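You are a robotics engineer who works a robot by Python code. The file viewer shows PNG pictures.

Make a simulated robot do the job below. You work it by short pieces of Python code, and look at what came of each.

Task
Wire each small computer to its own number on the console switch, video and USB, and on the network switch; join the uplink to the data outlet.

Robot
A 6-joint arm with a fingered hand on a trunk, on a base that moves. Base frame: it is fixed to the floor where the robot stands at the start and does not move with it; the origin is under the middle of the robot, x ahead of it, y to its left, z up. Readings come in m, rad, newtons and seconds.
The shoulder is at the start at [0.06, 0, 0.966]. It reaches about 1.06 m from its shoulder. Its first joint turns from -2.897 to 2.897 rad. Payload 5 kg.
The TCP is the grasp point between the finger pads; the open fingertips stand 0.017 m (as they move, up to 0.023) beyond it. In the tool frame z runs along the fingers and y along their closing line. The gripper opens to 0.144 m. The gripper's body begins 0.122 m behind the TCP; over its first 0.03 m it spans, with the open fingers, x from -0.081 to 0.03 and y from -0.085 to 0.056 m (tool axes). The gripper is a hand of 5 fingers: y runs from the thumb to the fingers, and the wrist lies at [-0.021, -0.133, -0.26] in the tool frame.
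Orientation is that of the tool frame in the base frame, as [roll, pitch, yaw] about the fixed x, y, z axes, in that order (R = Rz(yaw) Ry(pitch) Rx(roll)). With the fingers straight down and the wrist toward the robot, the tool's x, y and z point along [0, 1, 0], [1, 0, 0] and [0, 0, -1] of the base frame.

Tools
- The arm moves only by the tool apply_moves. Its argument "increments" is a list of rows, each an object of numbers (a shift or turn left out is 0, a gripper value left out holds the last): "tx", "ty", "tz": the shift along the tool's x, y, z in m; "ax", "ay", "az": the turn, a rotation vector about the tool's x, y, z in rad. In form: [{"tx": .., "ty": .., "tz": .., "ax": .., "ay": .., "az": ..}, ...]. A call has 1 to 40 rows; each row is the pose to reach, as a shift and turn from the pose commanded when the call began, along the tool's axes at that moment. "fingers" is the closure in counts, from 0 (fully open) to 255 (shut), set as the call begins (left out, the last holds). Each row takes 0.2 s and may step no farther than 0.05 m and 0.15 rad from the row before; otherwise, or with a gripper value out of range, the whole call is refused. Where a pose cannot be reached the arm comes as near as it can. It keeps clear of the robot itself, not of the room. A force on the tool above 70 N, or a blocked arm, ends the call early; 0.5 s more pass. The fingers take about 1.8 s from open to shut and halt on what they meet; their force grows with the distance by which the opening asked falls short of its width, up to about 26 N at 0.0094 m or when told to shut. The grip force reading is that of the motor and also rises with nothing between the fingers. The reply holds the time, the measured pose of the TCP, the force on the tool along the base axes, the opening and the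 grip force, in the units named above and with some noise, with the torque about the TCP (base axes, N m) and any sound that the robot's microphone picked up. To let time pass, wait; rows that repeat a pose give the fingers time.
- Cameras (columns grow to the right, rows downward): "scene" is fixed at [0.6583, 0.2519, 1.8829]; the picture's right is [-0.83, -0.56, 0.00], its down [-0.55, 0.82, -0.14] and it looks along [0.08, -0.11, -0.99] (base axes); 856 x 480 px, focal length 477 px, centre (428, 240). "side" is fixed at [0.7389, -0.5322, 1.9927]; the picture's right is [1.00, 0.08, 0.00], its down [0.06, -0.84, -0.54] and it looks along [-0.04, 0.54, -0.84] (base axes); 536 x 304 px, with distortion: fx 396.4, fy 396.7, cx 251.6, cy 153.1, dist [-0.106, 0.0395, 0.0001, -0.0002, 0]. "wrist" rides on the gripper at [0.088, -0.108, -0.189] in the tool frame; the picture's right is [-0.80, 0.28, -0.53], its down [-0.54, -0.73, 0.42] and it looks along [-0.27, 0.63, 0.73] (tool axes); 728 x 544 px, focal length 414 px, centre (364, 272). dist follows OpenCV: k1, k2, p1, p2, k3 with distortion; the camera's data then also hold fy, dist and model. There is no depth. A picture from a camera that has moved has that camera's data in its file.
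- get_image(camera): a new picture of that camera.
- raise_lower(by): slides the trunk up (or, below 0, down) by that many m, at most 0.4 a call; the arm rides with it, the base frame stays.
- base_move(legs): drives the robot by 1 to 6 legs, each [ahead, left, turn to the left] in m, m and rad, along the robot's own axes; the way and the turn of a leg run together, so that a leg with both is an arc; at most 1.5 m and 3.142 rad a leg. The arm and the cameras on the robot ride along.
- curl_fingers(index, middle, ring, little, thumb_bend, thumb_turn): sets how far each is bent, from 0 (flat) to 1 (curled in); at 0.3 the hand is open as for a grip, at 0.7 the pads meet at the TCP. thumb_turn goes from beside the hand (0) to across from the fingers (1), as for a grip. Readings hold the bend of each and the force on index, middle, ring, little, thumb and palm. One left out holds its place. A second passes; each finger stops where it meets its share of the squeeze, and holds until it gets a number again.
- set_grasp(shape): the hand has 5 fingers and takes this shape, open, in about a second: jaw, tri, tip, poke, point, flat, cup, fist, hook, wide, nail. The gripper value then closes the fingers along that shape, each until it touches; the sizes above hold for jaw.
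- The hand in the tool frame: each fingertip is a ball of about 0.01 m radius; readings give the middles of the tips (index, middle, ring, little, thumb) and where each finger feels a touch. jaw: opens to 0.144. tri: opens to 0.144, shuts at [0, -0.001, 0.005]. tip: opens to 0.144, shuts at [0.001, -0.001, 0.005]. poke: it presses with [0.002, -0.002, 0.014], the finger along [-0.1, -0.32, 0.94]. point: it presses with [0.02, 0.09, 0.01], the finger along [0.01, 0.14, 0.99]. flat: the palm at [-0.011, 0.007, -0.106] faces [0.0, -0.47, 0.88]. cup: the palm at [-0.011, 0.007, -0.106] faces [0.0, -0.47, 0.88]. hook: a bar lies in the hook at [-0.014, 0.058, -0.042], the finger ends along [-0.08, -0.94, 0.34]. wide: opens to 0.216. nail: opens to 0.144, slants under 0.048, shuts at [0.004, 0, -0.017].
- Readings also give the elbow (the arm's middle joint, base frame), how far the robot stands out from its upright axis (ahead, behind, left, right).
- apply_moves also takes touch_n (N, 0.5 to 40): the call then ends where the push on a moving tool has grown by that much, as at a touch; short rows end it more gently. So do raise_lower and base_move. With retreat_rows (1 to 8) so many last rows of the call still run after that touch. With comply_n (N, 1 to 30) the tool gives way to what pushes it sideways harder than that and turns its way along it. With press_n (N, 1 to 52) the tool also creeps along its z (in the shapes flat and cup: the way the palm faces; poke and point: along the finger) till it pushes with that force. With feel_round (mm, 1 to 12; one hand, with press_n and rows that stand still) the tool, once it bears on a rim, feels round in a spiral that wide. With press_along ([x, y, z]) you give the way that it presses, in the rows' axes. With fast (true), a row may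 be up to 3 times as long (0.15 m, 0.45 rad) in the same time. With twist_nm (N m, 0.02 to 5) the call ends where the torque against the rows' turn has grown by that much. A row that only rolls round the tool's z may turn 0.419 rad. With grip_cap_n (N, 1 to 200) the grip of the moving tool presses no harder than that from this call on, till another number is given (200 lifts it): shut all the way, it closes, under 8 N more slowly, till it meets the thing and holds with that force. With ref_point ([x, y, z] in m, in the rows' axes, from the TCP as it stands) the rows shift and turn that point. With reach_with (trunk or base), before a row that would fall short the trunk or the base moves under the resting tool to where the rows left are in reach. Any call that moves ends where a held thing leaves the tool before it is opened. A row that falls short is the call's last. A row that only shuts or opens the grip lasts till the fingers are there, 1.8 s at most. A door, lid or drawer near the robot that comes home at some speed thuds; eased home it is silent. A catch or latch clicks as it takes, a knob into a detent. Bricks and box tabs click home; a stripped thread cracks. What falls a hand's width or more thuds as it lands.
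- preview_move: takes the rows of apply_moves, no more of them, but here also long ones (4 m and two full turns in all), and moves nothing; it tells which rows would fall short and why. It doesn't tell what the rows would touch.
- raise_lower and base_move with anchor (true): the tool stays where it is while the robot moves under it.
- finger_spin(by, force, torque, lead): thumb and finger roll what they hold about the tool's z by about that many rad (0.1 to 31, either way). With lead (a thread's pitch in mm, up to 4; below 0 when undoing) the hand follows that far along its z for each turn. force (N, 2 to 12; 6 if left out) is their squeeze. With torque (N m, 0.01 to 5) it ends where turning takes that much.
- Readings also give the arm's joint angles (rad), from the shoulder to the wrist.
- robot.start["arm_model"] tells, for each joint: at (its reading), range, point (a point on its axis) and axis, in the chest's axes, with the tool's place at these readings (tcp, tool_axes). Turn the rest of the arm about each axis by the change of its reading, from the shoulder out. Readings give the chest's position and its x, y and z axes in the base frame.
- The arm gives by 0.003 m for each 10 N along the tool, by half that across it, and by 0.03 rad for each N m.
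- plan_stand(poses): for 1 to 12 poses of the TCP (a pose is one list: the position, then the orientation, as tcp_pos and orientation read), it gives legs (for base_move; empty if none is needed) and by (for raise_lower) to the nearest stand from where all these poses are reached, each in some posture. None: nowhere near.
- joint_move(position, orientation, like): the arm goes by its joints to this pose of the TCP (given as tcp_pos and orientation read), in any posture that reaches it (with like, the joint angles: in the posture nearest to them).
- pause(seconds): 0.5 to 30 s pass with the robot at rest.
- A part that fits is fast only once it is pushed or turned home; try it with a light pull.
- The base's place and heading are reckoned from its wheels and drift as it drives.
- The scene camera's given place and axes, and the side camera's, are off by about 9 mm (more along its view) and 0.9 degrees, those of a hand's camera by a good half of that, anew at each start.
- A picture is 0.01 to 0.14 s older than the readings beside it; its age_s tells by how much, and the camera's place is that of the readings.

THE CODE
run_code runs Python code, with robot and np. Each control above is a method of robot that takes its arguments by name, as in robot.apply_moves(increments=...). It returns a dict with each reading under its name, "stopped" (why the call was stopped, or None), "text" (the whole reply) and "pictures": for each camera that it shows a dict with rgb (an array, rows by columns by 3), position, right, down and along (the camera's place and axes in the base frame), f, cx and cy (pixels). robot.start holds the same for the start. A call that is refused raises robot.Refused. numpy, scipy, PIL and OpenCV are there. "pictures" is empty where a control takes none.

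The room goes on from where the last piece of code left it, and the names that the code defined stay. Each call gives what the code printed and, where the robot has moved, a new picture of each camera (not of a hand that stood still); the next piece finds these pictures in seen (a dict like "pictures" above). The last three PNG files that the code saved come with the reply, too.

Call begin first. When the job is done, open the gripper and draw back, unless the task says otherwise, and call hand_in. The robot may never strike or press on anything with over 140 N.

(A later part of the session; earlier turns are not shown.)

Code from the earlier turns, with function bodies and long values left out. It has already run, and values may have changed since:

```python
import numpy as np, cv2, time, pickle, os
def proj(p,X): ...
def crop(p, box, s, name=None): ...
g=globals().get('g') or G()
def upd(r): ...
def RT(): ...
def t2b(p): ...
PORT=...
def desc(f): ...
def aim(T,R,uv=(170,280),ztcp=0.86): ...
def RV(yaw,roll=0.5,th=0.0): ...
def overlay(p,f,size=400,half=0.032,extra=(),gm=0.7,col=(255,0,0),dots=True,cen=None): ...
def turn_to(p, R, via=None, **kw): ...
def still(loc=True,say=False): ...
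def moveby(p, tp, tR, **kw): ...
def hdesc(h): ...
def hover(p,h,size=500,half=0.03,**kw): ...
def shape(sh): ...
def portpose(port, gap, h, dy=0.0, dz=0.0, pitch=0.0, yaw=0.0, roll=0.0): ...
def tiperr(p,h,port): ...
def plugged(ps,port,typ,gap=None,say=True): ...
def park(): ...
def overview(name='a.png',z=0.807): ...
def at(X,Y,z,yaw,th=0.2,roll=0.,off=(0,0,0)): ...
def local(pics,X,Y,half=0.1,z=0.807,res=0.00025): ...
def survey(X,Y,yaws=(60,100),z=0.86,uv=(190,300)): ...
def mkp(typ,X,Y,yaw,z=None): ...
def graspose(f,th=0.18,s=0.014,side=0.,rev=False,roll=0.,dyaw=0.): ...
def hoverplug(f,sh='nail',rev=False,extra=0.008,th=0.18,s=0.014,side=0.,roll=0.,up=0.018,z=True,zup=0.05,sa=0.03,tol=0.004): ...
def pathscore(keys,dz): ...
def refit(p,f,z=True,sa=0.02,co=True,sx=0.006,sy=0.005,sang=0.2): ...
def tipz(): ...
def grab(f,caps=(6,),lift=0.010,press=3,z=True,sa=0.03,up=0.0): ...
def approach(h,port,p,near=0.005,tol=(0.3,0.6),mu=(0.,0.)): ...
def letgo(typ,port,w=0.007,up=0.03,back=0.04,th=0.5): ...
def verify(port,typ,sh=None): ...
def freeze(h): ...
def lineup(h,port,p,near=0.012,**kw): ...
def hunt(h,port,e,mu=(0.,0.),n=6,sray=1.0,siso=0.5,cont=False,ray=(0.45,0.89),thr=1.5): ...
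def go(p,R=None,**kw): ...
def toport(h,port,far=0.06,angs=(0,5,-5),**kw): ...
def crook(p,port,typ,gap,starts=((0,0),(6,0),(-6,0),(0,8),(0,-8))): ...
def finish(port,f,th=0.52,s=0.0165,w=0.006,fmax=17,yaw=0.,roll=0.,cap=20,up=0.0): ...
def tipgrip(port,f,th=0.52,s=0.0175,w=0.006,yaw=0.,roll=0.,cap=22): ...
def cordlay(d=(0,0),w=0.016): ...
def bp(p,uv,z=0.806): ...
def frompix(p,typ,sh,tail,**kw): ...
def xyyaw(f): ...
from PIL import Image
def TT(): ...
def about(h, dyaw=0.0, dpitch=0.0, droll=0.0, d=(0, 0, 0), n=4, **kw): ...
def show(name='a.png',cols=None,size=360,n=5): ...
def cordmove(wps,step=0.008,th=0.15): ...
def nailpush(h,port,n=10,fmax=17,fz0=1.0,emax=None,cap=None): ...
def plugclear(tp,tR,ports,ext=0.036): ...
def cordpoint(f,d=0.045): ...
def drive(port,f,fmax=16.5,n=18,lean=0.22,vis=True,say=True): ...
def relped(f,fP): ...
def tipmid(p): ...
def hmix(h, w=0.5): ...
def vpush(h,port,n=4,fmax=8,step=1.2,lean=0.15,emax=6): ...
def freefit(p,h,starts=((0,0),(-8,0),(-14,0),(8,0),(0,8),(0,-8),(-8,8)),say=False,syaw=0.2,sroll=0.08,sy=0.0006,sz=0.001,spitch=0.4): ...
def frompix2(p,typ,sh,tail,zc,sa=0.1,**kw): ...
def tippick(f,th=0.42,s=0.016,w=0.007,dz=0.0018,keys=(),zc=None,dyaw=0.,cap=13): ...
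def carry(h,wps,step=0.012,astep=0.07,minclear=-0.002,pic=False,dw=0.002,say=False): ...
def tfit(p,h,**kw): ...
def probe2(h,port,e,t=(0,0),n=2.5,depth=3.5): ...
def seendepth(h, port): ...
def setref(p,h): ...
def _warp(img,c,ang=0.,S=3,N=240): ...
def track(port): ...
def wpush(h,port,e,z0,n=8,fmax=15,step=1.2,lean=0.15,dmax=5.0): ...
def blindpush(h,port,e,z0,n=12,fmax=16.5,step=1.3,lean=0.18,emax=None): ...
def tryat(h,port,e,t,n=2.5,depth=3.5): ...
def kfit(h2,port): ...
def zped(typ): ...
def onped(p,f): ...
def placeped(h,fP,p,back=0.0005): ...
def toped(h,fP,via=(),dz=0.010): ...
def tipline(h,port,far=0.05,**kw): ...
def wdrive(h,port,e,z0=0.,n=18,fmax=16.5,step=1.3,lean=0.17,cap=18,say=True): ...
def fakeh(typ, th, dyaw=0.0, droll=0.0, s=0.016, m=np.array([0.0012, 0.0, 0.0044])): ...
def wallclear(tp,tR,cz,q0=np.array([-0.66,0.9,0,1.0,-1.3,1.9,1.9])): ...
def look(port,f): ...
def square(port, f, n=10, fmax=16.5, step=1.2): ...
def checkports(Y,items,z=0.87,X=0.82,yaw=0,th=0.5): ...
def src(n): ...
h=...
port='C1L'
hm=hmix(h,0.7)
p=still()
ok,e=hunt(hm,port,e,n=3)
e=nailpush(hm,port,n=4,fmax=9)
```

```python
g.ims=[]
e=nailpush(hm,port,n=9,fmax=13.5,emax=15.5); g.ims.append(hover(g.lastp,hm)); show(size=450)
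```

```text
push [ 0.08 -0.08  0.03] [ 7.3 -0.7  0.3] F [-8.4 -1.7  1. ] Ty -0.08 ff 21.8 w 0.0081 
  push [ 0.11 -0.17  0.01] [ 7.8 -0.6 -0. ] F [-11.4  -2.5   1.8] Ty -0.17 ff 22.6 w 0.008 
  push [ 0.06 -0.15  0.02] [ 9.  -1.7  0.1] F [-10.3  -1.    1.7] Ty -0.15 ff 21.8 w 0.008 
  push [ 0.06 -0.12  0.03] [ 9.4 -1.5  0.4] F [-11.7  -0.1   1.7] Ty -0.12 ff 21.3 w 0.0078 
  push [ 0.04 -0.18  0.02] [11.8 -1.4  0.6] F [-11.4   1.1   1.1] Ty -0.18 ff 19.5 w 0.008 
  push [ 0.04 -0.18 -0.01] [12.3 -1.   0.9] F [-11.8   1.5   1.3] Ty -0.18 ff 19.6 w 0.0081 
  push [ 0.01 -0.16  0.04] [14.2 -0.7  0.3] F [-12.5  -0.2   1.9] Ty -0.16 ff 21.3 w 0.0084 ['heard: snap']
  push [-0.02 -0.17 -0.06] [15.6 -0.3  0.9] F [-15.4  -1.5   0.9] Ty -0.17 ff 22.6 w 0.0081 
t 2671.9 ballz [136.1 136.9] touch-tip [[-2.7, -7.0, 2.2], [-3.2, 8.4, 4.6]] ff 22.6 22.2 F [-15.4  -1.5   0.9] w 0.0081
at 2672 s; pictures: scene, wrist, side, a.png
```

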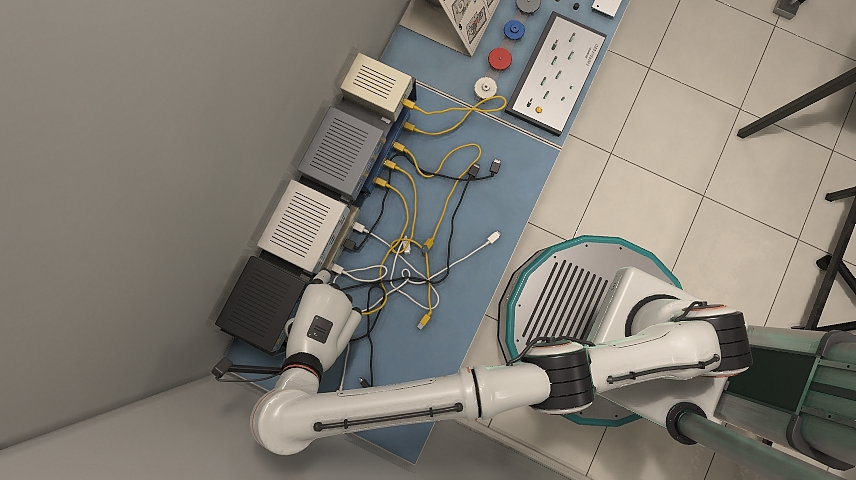

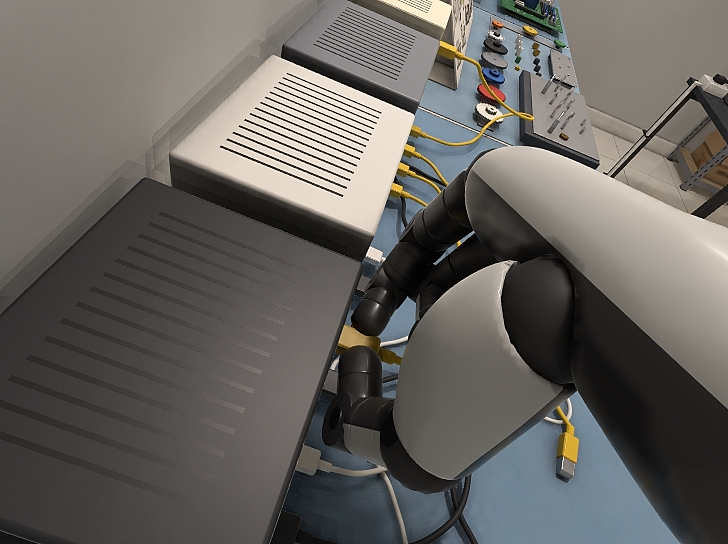

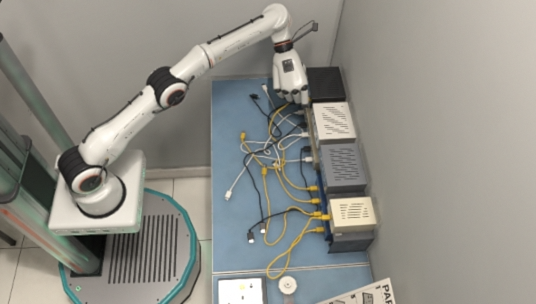

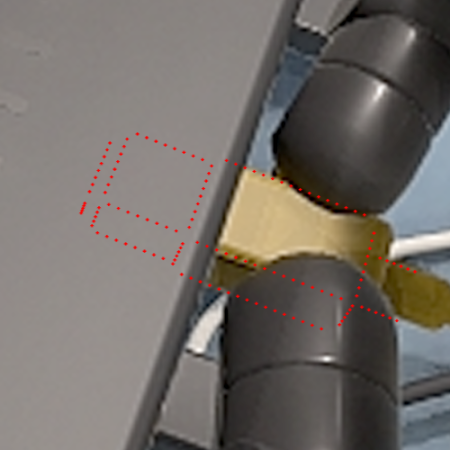

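```python
g.ims=[]
e=nailpush(hm,port,n=1,fmax=17,emax=17)
letgo('Y',port,w=0.008); f=verify(port,'Y'); show(size=500)
```

```text
push [-0.02 -0.24 -0.09] [16.7 -0.5  0.9] F [-15.1  -0.5   1.1] Ty -0.24 ff 22.3 w 0.0081 
t 2672.8 ballz [135.5 135.4] touch-tip [[-3.7, -8.4, 3.7], [-2.0, 9.5, 5.4]] ff 22.3 22.6 F [-15.1  -0.5   1.1] w 0.0081
C1L gap 0.1 mm off [-0.3  0.2] ypr [ 1. -1. -0.] rms 0.36
at 2679 s; pictures: scene, wrist, side, a.png
```

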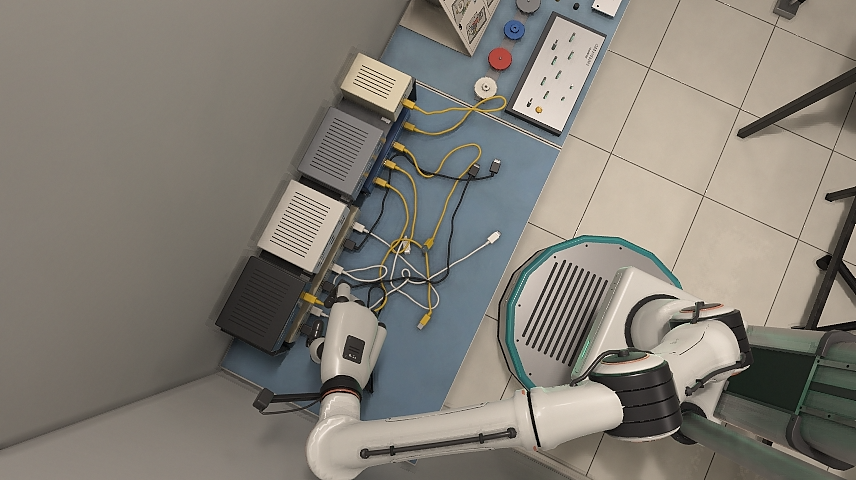

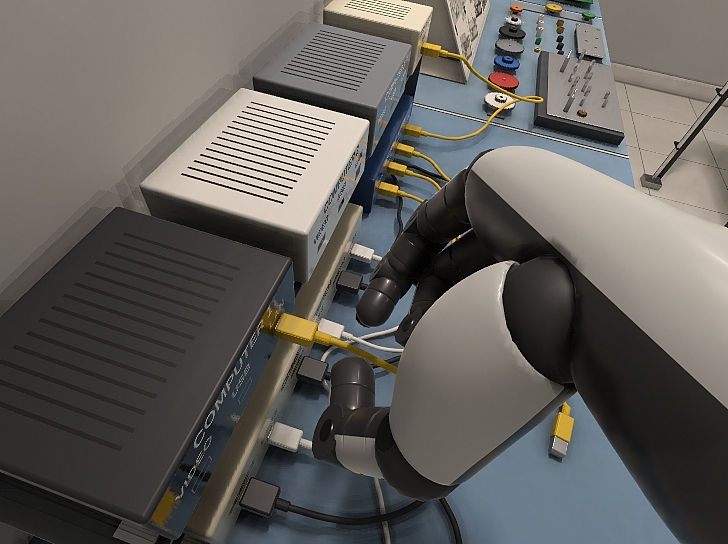

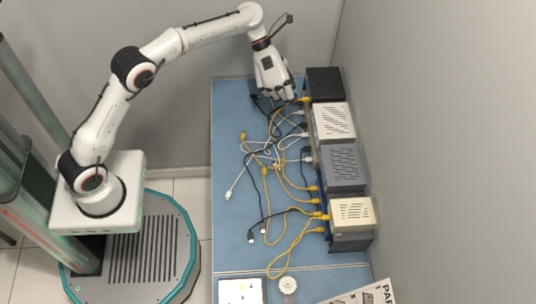

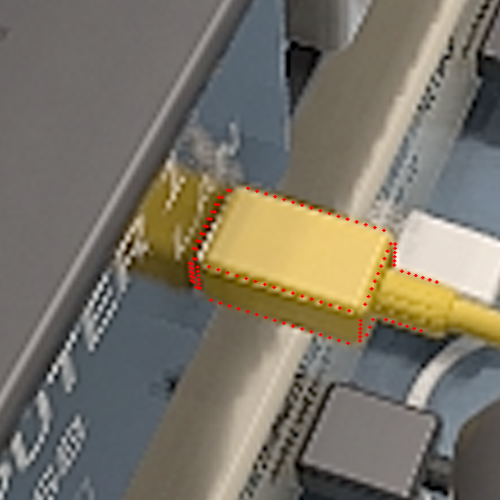

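```python
print(src('crop')); print(src('overlay')[:600])
p=still(); g.ims=[crop(p,(250,300,330,360),8)]
y,z=PORT['C1L']
go(*at(0.862,y+0.0,z+0.04,0,0.5),step=0.005,minclear=0.0,say=False); p=still(); f=plugged(p,'C1L','Y'); g.ims.append(overlay(p,f,640,0.025)); 
uv=proj(p,f['pos'][None]) if 'proj' in globals() else None; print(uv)
if uv is not None:
    u,v=np.ravel(uv)[:2].astype(int); g.ims.append(crop(p,(u-35,v-30,u+45,v+30),8))
show(size=600)
```

```text
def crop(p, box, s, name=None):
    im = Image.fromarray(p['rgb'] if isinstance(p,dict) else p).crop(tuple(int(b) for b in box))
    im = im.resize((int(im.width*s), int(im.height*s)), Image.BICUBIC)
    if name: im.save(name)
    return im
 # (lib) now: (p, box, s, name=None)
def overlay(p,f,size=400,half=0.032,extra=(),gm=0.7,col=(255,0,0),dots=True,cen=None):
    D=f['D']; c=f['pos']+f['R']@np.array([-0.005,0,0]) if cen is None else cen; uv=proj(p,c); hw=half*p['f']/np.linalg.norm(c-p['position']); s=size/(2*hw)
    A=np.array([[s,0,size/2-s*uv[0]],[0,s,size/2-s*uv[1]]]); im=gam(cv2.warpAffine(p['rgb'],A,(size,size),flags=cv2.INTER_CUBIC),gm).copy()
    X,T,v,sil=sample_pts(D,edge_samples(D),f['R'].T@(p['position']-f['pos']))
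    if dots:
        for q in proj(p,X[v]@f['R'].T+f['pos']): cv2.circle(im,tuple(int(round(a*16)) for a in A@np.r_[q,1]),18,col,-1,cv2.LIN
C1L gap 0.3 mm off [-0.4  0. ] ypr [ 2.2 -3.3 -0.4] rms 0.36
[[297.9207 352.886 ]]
at 2682 s; pictures: scene, wrist, side
```

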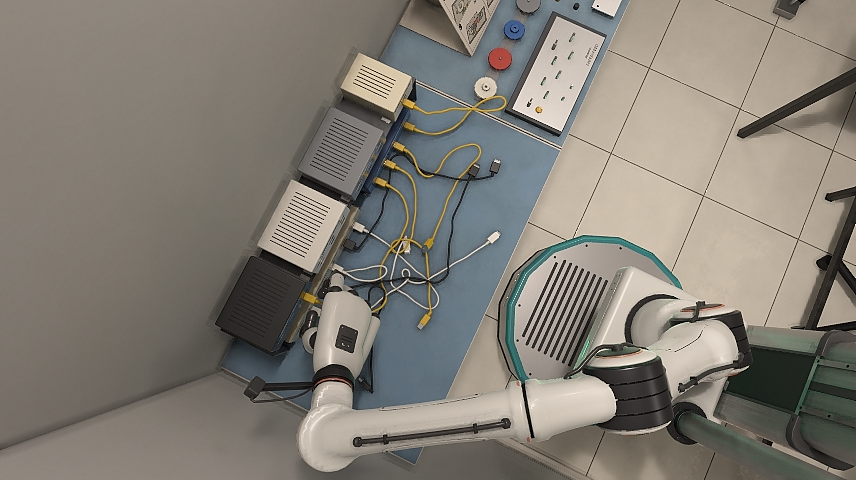

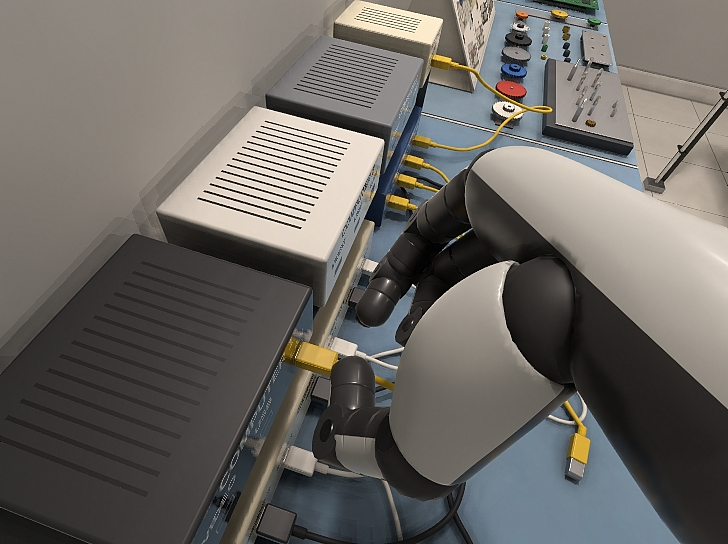

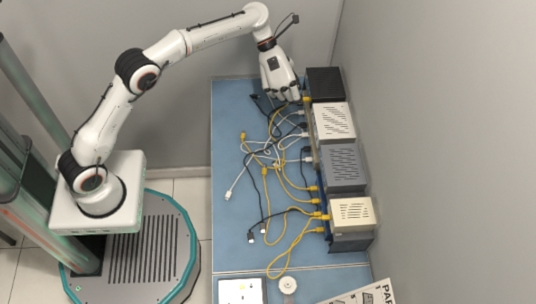

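```python
g.ims=[]
f=tipgrip('C1L',f,cap=20); f=look('C1L',f); f=square('C1L',f,n=8,fmax=16.5,step=1.5)
letgo('Y','C1L',w=0.007); f=verify('C1L','Y'); show(size=500)
```

```text
pinch err [0.6 0.3 0.5] F [ 0.1  0.7 -0.2] [0.0, 0.1, 0.0, 0.0, 0.0, 0.0]
C1L gap 0.5 mm off [-0.6  0.1] ypr [ 1.1 -1.9  1.1] rms 0.32
  shut t 2697.5 ballz [130.5 131.3] touch-tip [[-1.0, -7.1, -0.3], [-0.4, 8.6, 0.0]] ff 19.5 18.7 F [ 0.4 -0.1 -0.2] w 0.01
   gap 0.6 ypr [2. 1. 2.] F [ 0.4 -0.1 -0.2] Tz -0.03 19.5 18.7 
   gap 0.6 ypr [2. 1. 2.] F [-2.5 -1.2  0.1] Tz -0.07 19.6 18.8 
   gap 0.5 ypr [2. 1. 2.] F [-6.2 -1.8 -0.2] Tz -0.08 20.0 18.4 
   gap 0.5 ypr [2. 1. 2.] F [-10.2  -3.3  -0.5] Tz -0.11 20.3 17.6 
   gap 0.4 ypr [2. 1. 2.] F [-13.3  -3.4  -0. ] Tz -0.12 20.4 17.5 
   gap 0.4 ypr [1. 2. 2.] F [-14.4  -2.7  -0.3] Tz -0.11 20.3 17.4 
   gap 0.2 ypr [0. 1. 2.] F [-15.9  -3.5  -0.2] Tz -0.15 20.3 17.5 
C1L gap -0.0 mm off [-0.1 -0. ] ypr [-0.2 -0.   0.9] rms 0.41
at 2710 s; pictures: scene, wrist, side, a.png
```

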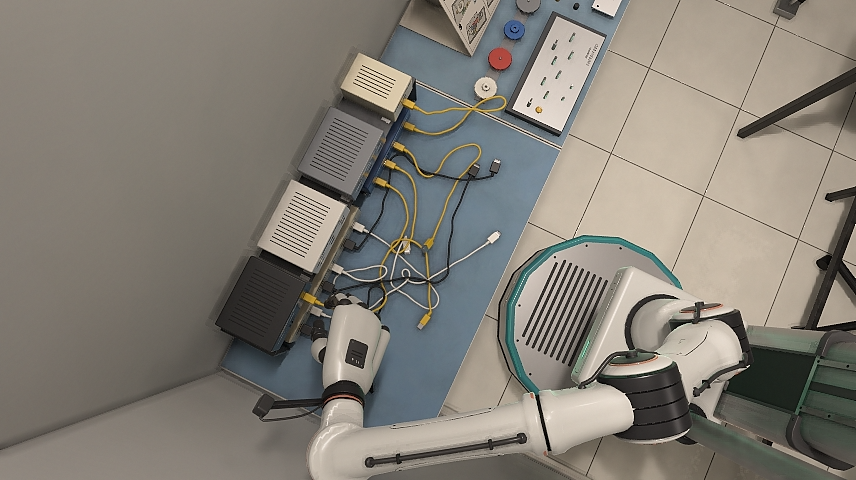

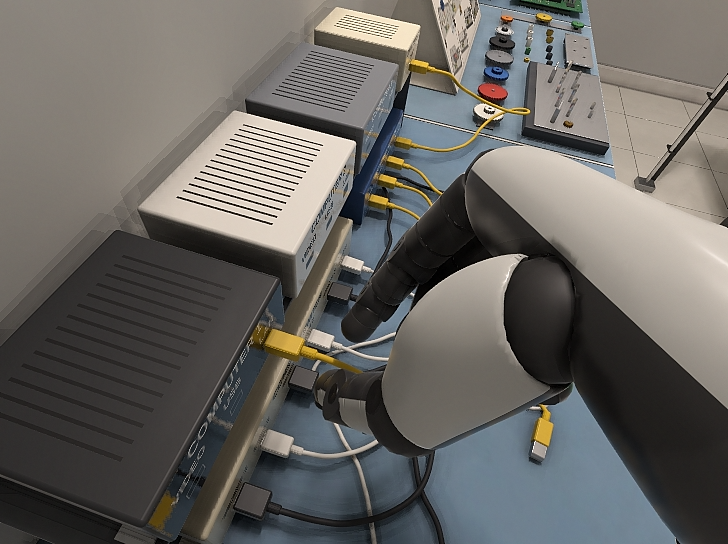

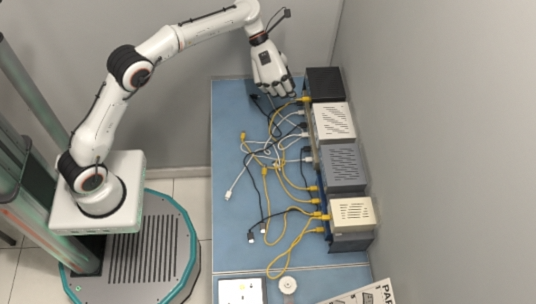

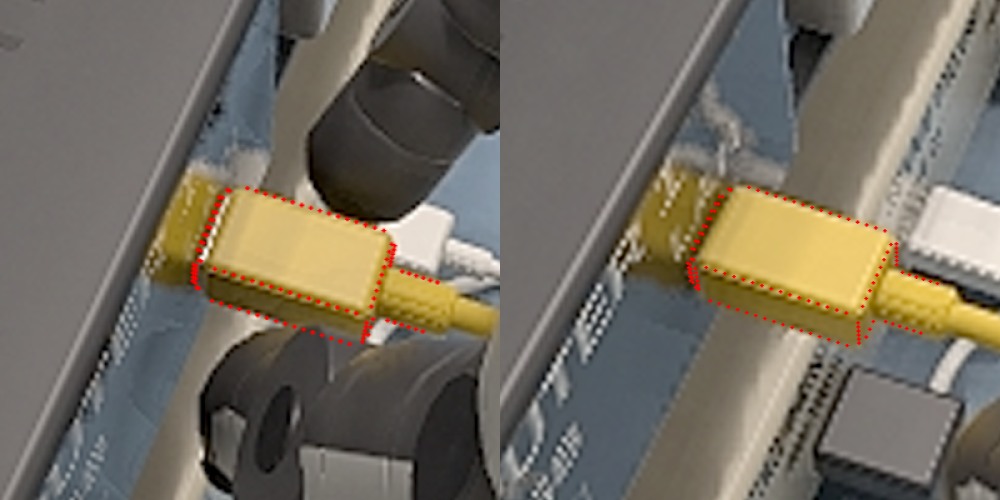

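```python
go(g.p+RT()@[-0.03,0,0.03],minclear=0.0,say=False); park(); overview()
```

```text
at 2717 s; pictures: scene, wrist, side, a.png
```

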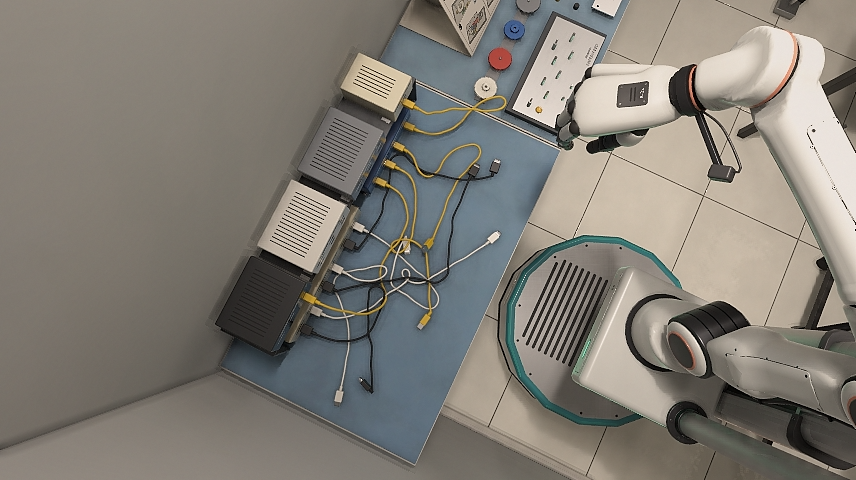

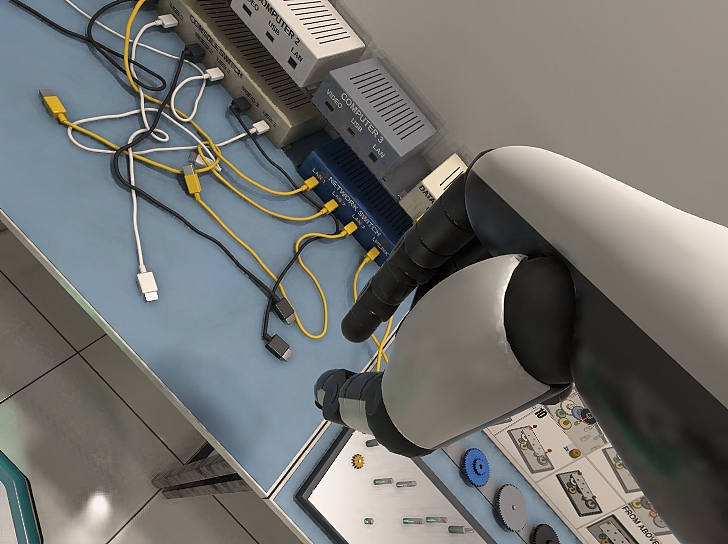

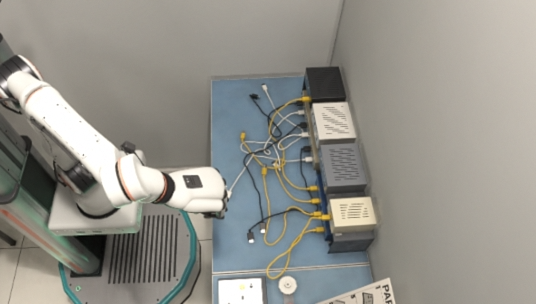

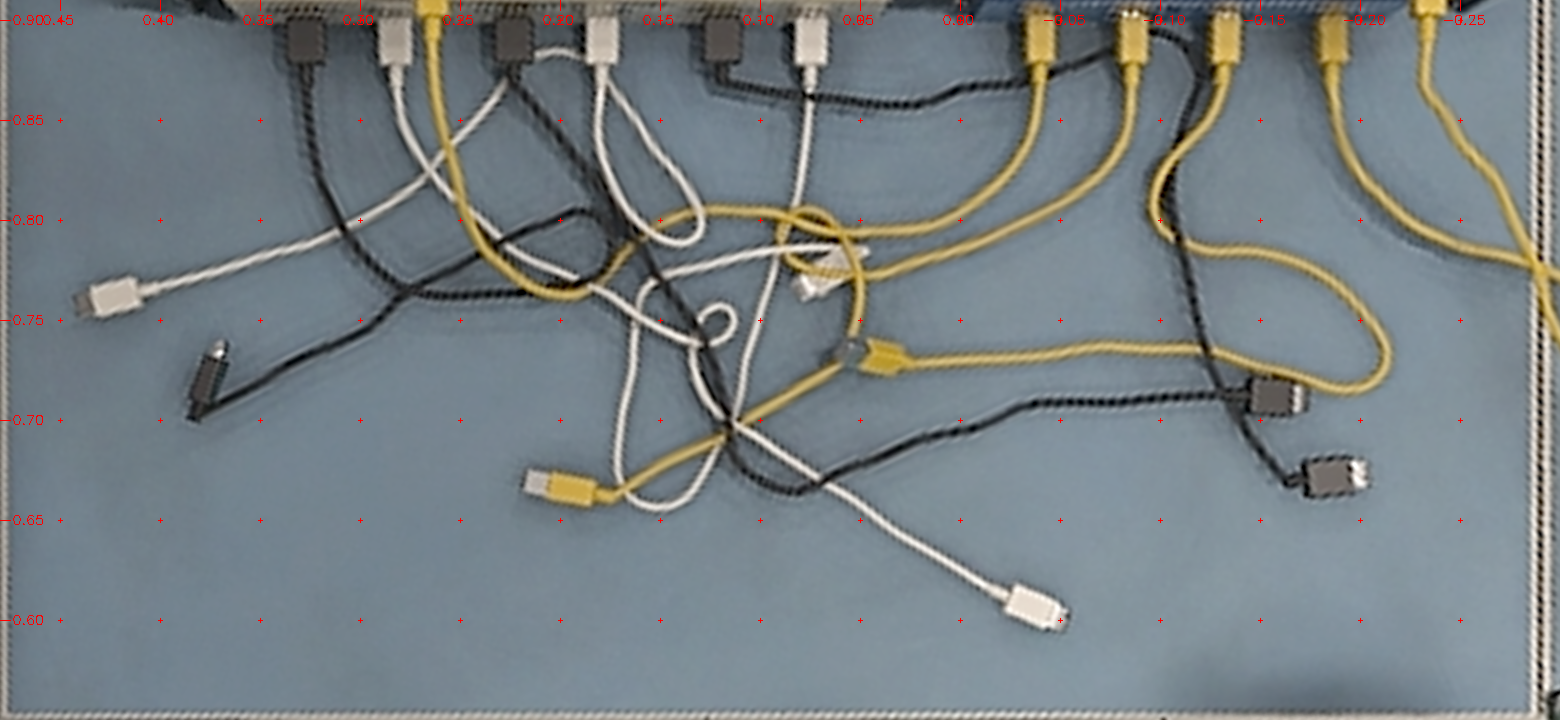

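```python
shape('nail')
R=RV(np.radians(20),0.3); pt=aim((0.735,0.12,0.805),R,uv=(200,300),ztcp=0.90); print(pt)
turn_to(t2b(pt),R,say=False,minclear=0.008); p=still()
Image.fromarray(local([p],0.735,0.12,0.125,res=0.0002)).save('a.png')
```

```text
[0.657  0.0879 0.9   ]
at 2724 s; pictures: scene, wrist, side, a.png
```

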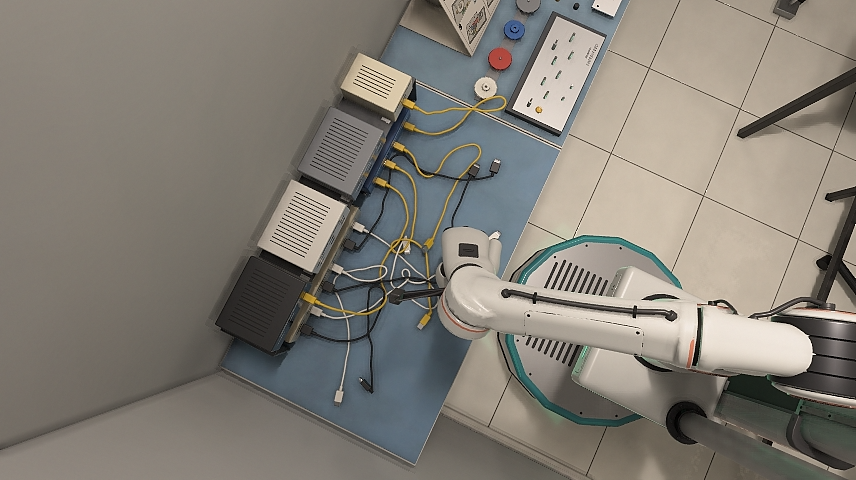

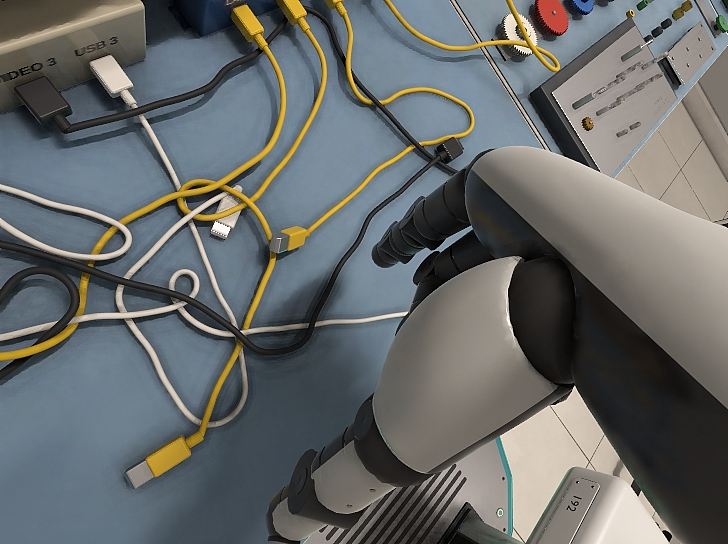

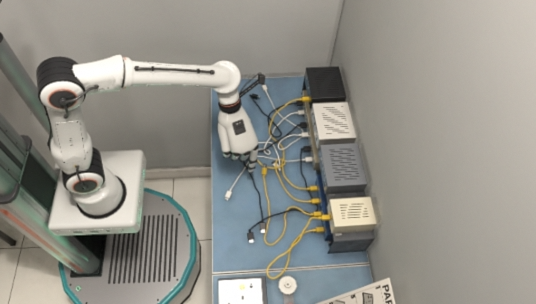

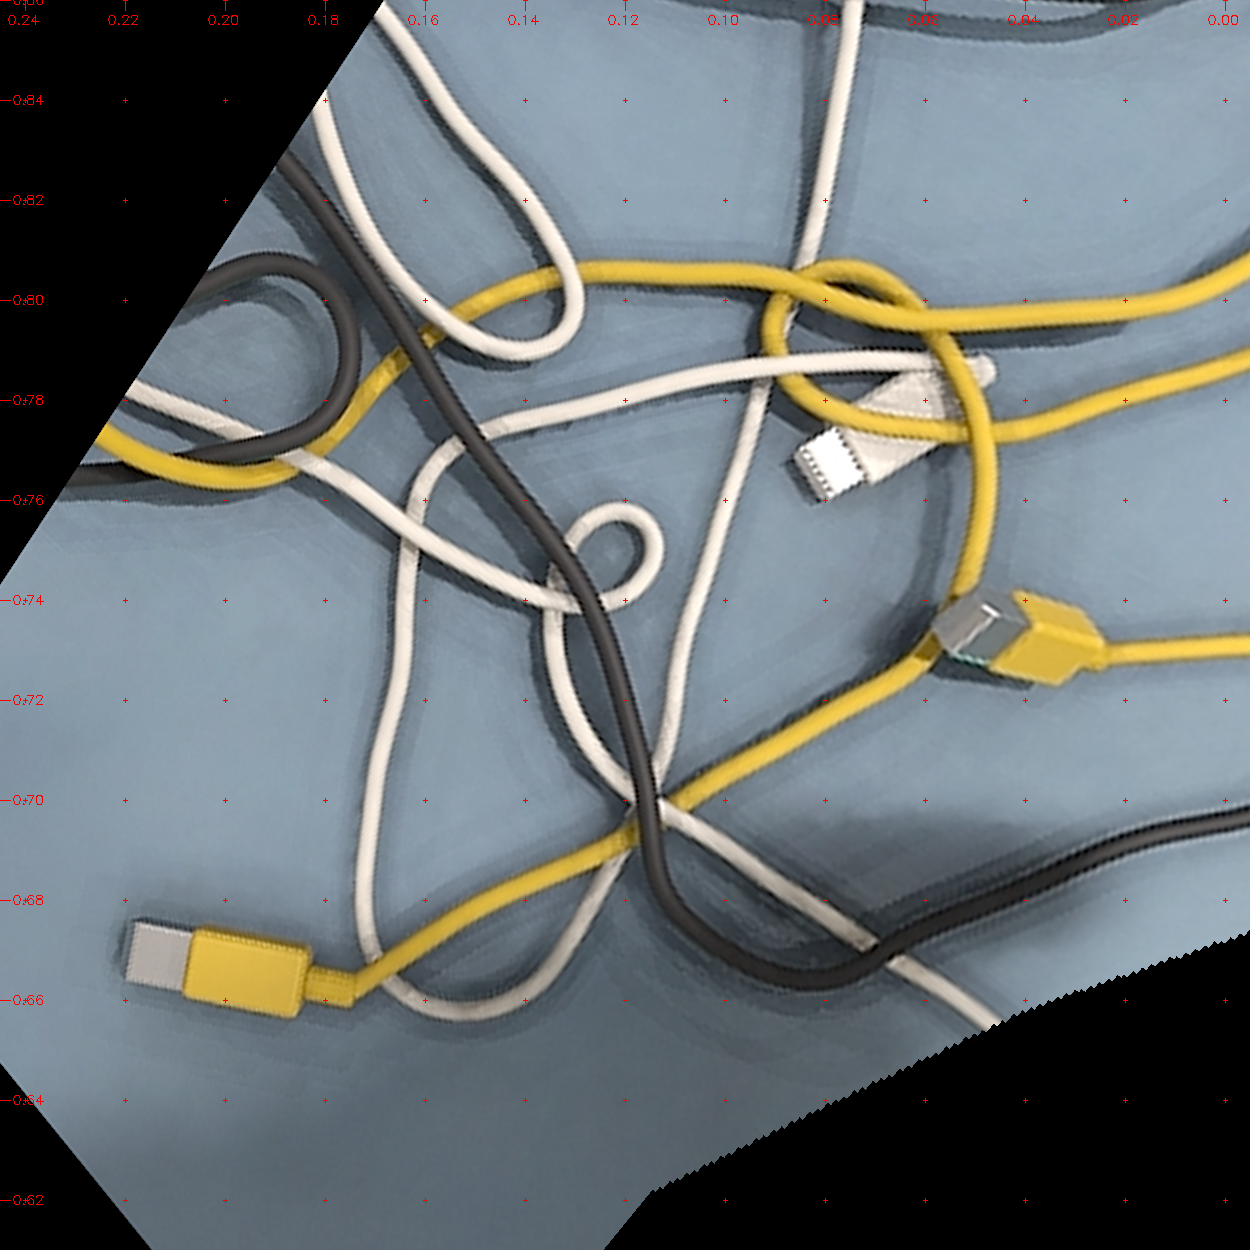

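```python
fP=refit(p,mkp('Y',0.667,0.207,83)); print(desc(fP))
print(src('graspose')); print(src('hoverplug')); print(src('plugpose'))
fw=mkp('W',0.603,-0.045,-112)
for th in (0.0,0.15):
  for yend in (83,95,105,115):
    ks=[graspose(fw,th,0.0135,rev=True)]; ks=[(ks[0][0]+[0,0,0.05],ks[0][1])]+ks
    for X,Y,yw in ((0.585,0.03,200),(0.59,0.12,150),(0.667,0.207,yend)):
        a,b=graspose(mkp('W',X,Y,yw),th,0.0135,rev=True); ks.append((a+[0,0,0.02],b))
    print(th,yend,[(z,round(pathscore(ks,z-g.cp[2]),2)) for z in (0.82,0.9,0.97,1.05)])
```

```text
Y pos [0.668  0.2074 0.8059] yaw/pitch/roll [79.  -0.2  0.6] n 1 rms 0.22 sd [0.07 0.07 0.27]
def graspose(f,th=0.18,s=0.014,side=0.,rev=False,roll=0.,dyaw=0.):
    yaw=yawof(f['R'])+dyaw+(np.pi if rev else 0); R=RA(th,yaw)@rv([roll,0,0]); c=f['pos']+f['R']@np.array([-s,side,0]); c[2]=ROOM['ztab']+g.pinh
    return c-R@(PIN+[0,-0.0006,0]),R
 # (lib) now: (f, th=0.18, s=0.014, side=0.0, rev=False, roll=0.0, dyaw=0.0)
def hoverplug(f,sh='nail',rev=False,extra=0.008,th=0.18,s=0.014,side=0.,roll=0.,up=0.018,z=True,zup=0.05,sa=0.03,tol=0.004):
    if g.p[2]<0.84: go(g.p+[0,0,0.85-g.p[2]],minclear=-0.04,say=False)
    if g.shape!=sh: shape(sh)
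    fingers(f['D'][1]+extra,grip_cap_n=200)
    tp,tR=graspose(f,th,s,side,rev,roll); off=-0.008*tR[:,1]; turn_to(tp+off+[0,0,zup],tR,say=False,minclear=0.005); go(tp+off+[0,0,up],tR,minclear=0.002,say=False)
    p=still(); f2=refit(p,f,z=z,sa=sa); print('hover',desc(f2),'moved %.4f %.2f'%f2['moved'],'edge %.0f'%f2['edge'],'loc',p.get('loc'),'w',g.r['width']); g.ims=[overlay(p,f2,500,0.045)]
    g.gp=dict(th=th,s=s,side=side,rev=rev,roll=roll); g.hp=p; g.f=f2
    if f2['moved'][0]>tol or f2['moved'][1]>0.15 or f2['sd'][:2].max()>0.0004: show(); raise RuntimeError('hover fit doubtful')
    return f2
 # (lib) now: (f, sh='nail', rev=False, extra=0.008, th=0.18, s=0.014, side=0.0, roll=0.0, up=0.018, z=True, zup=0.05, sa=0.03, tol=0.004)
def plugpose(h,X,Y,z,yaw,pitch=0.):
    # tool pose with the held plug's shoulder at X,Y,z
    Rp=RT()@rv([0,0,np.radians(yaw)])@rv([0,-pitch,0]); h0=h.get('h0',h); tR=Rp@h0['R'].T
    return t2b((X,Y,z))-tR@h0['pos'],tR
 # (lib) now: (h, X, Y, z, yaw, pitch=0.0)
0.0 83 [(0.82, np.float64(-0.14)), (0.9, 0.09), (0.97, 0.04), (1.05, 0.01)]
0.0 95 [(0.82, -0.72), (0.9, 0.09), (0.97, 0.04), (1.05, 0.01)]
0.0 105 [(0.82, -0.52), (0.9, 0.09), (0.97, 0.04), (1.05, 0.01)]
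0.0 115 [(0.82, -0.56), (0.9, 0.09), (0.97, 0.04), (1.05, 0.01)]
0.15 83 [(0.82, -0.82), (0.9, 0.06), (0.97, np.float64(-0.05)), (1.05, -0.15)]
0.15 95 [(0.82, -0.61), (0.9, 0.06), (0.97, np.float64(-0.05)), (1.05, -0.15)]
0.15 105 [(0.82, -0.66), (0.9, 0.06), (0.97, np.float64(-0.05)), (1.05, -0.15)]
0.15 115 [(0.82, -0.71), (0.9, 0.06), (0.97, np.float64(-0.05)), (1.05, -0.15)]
at 2724 s; pictures: none, as the robot has not moved
```

```python
g.ims=[]
go(t2b((0.62,0.02,0.97)),minclear=0.005,say=False)
upd(robot.raise_lower(by=float(0.90-g.cp[2])))
ps=survey(0.603,-0.04,yaws=(68,),z=0.88,uv=(300,330)); fw=refit(ps[0],fw); print(desc(fw),fw['moved']); g.ims=[overlay(ps[0],fw,500,0.045)]; show(size=500)
```

```text
W pos [ 0.6021 -0.0459  0.8047] yaw/pitch/roll [-113.3    0.6    0.1] n 1 rms 0.31 sd [0.11 0.15 0.29] (np.float64(0.0012574011482247617), 0.025905360362336424)
at 2732 s; pictures: scene, wrist, side, a.png
```

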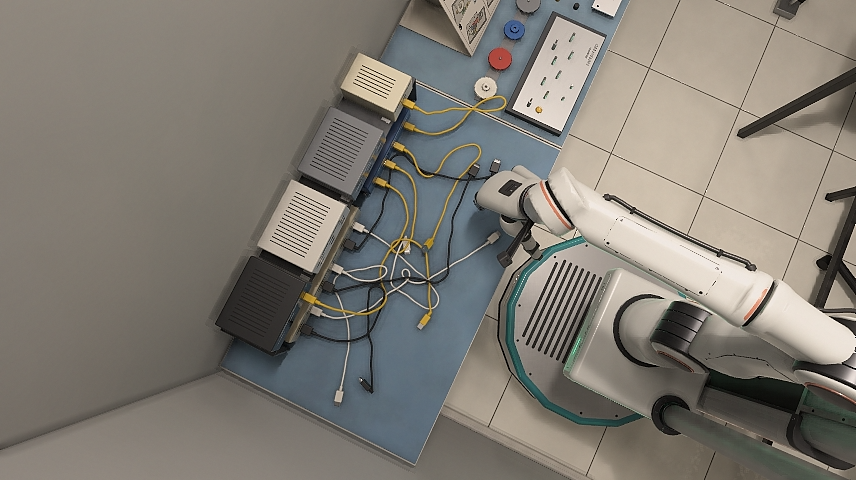

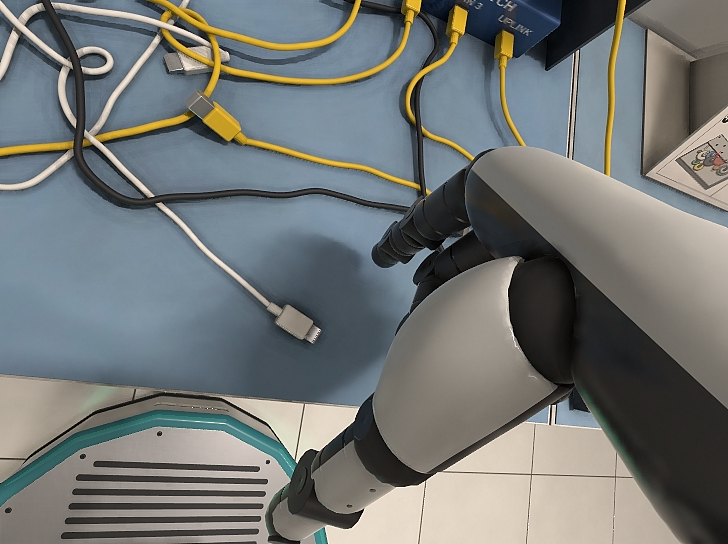

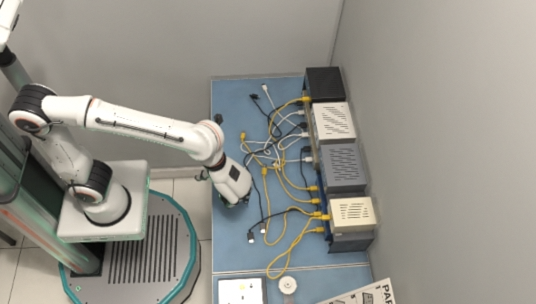

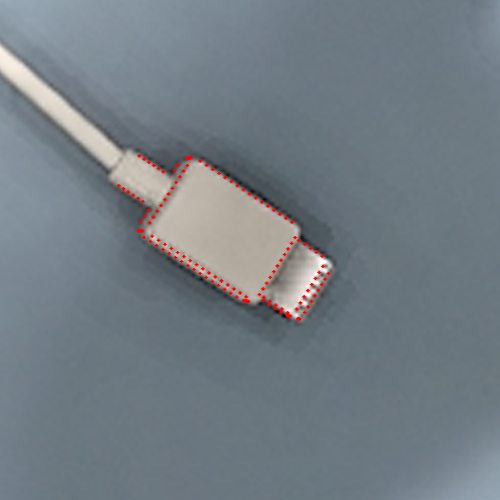

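```python
g.ims=[]
f=hoverplug(fw,th=0.08,s=0.0135,tol=0.005,rev=True); g.f=f
h=grab(f,caps=(5,10),lift=0.012); g.cap=10; h=freeze(h); print(hdesc(h),tipz()); show(size=400)
```

```text
hover W pos [ 0.6021 -0.046   0.8048] yaw/pitch/roll [-113.5    0.3    0.6] n 1 rms 0.14 sd [0.18 0.2  0.28] moved 0.0001 0.01 edge 72 loc (7, 0.28, array([ 0. , -0.2,  0. , -0.4, -0.1, -0. ])) w 0.0228
down t 2744.1 ballz [ 9.3 10.8] touch-tip [[5.5, -5.7, 10.1], [-6.0, 8.3, 11.2]] ff 1.4 1.3 F [-0.6 -0.   2.2] w 0.0246 [1.4, 0.0, 0.0, 0.1, 1.3, 0.1]
height fix -0.0005
open  W tilt -5.0 yaw -0.5 roll 0.8 pinch(mm) [-13.8   0.5   6. ] tip [-20.   -0.8 -13. ] rms 0.13 sd [0.19 0.24 0.29 0.97 1.21 0.8 ]
shut  W tilt -3.0 yaw 0.8 roll -1.2 pinch(mm) [-14.    0.7   5.9] tip [-20.1  -0.3 -12.3] rms 0.17 sd [0.21 0.3  0.46 1.91 1.46 0.89] 
 t 2746.4 ballz [7.7 9.1] touch-tip [[-1.5, -7.1, 2.9], [-2.3, 9.0, 4.7]] ff 8.7 8.9 F [-0.2  0.1  2. ] w 0.0113
held  W tilt -2.1 yaw 1.4 roll -2.6 pinch(mm) [-14.    1.2   5.9] tip [-20.   -0.4 -11.9] rms 0.19 sd [0.27 0.38 0.56 1.88 1.23 0.74] ff 7.5 7.3 w 0.011
t 2748.5 ballz [18.5 20.9] touch-tip [[0.4, -6.6, 1.1], [-0.6, 9.0, 3.1]] ff 7.5 7.3 F [-0.1  0.  -0.3] w 0.011
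W tilt -2.1 yaw 1.4 roll -2.6 pinch(mm) [-14.    1.2   5.9] tip [-20.   -0.4 -11.9] rms 0.19 sd [0.27 0.38 0.56 1.88 1.23 0.74] t 2748.5 ballz [18.5 20.9] touch-tip [[0.4, -6.6, 1.1], [-0.6, 9.0, 3.1]] ff 7.5 7.3 F [-0.1  0.  -0.3] w 0.011
at 2748 s; pictures: scene, wrist, side, a.png
```

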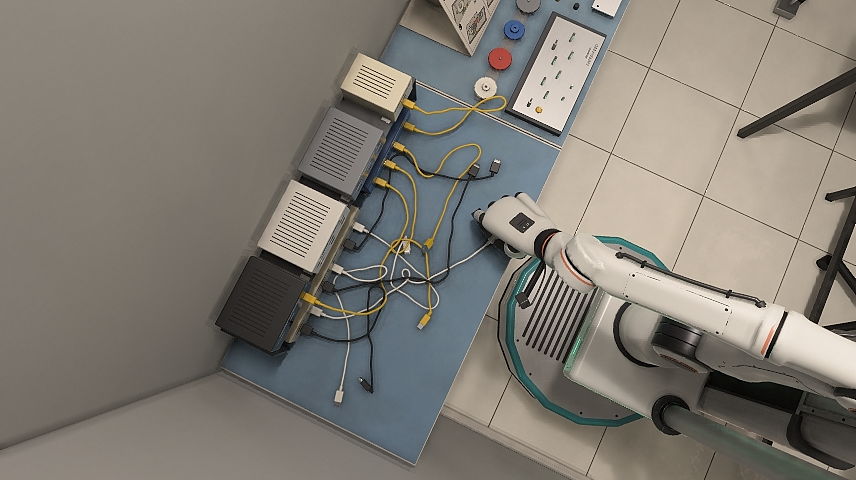

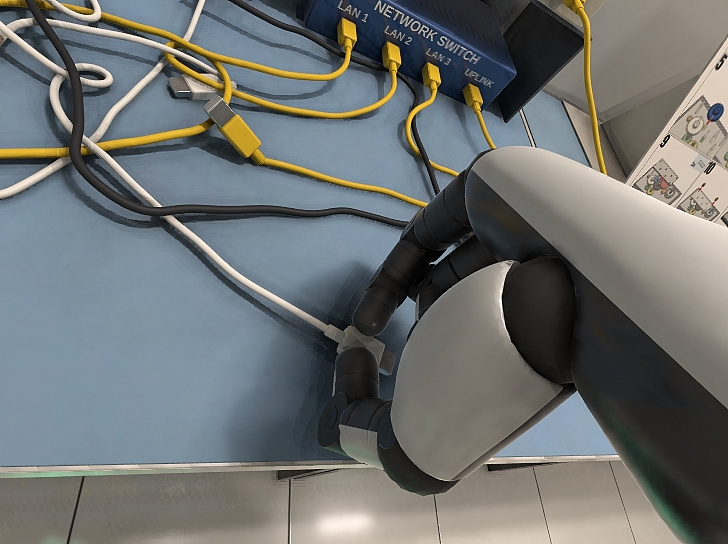

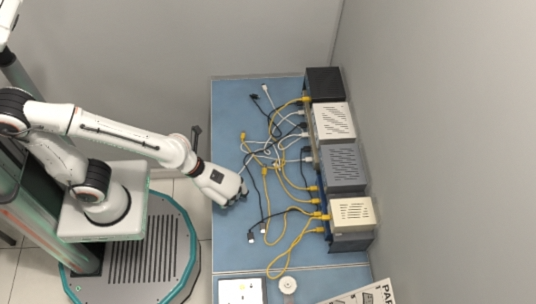

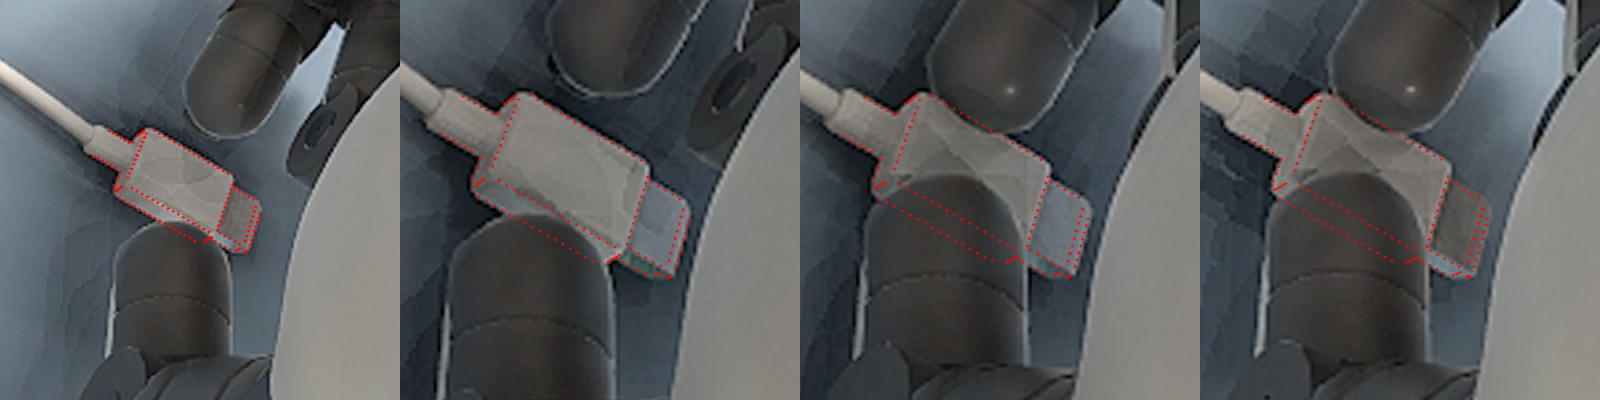

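```python
g.ims=[]
h,p=toped(h,fP,via=[(0.595,-0.035,0.83,-118),(0.578,0.02,0.835,-145),(0.578,0.10,0.84,-180),(0.60,0.18,0.845,-222),(0.65,0.235,0.845,-258),(0.676,0.245,0.835,-278)])
fP2=refit(p,fP); print(desc(fP2),fP2['moved']); g.ims.append(hover(p,h)); show(size=500)
```

```text
[0.668, 0.207, 0.824, 79.022] t 2765.9 ballz [26.8 30.4] touch-tip [[0.5, -6.9, 1.6], [-1.6, 8.5, 3.7]] ff 7.4 6.9 F [ 0.4  0.5 -0.3] w 0.0103
W tilt -3.1 yaw 1.2 roll -2.7 pinch(mm) [-13.8   1.5   6.4] tip [-19.9  -0.8 -11.8] rms 0.
Y pos [0.6721 0.2108 0.8059] yaw/pitch/roll [73.5 -0.  -0.2] n 1 rms 0.66 sd [0.27 0.25 0.29] (np.float64(0.005278490584527911), 0.09753965430308577)
at 2766 s; pictures: scene, wrist, side, a.png
```

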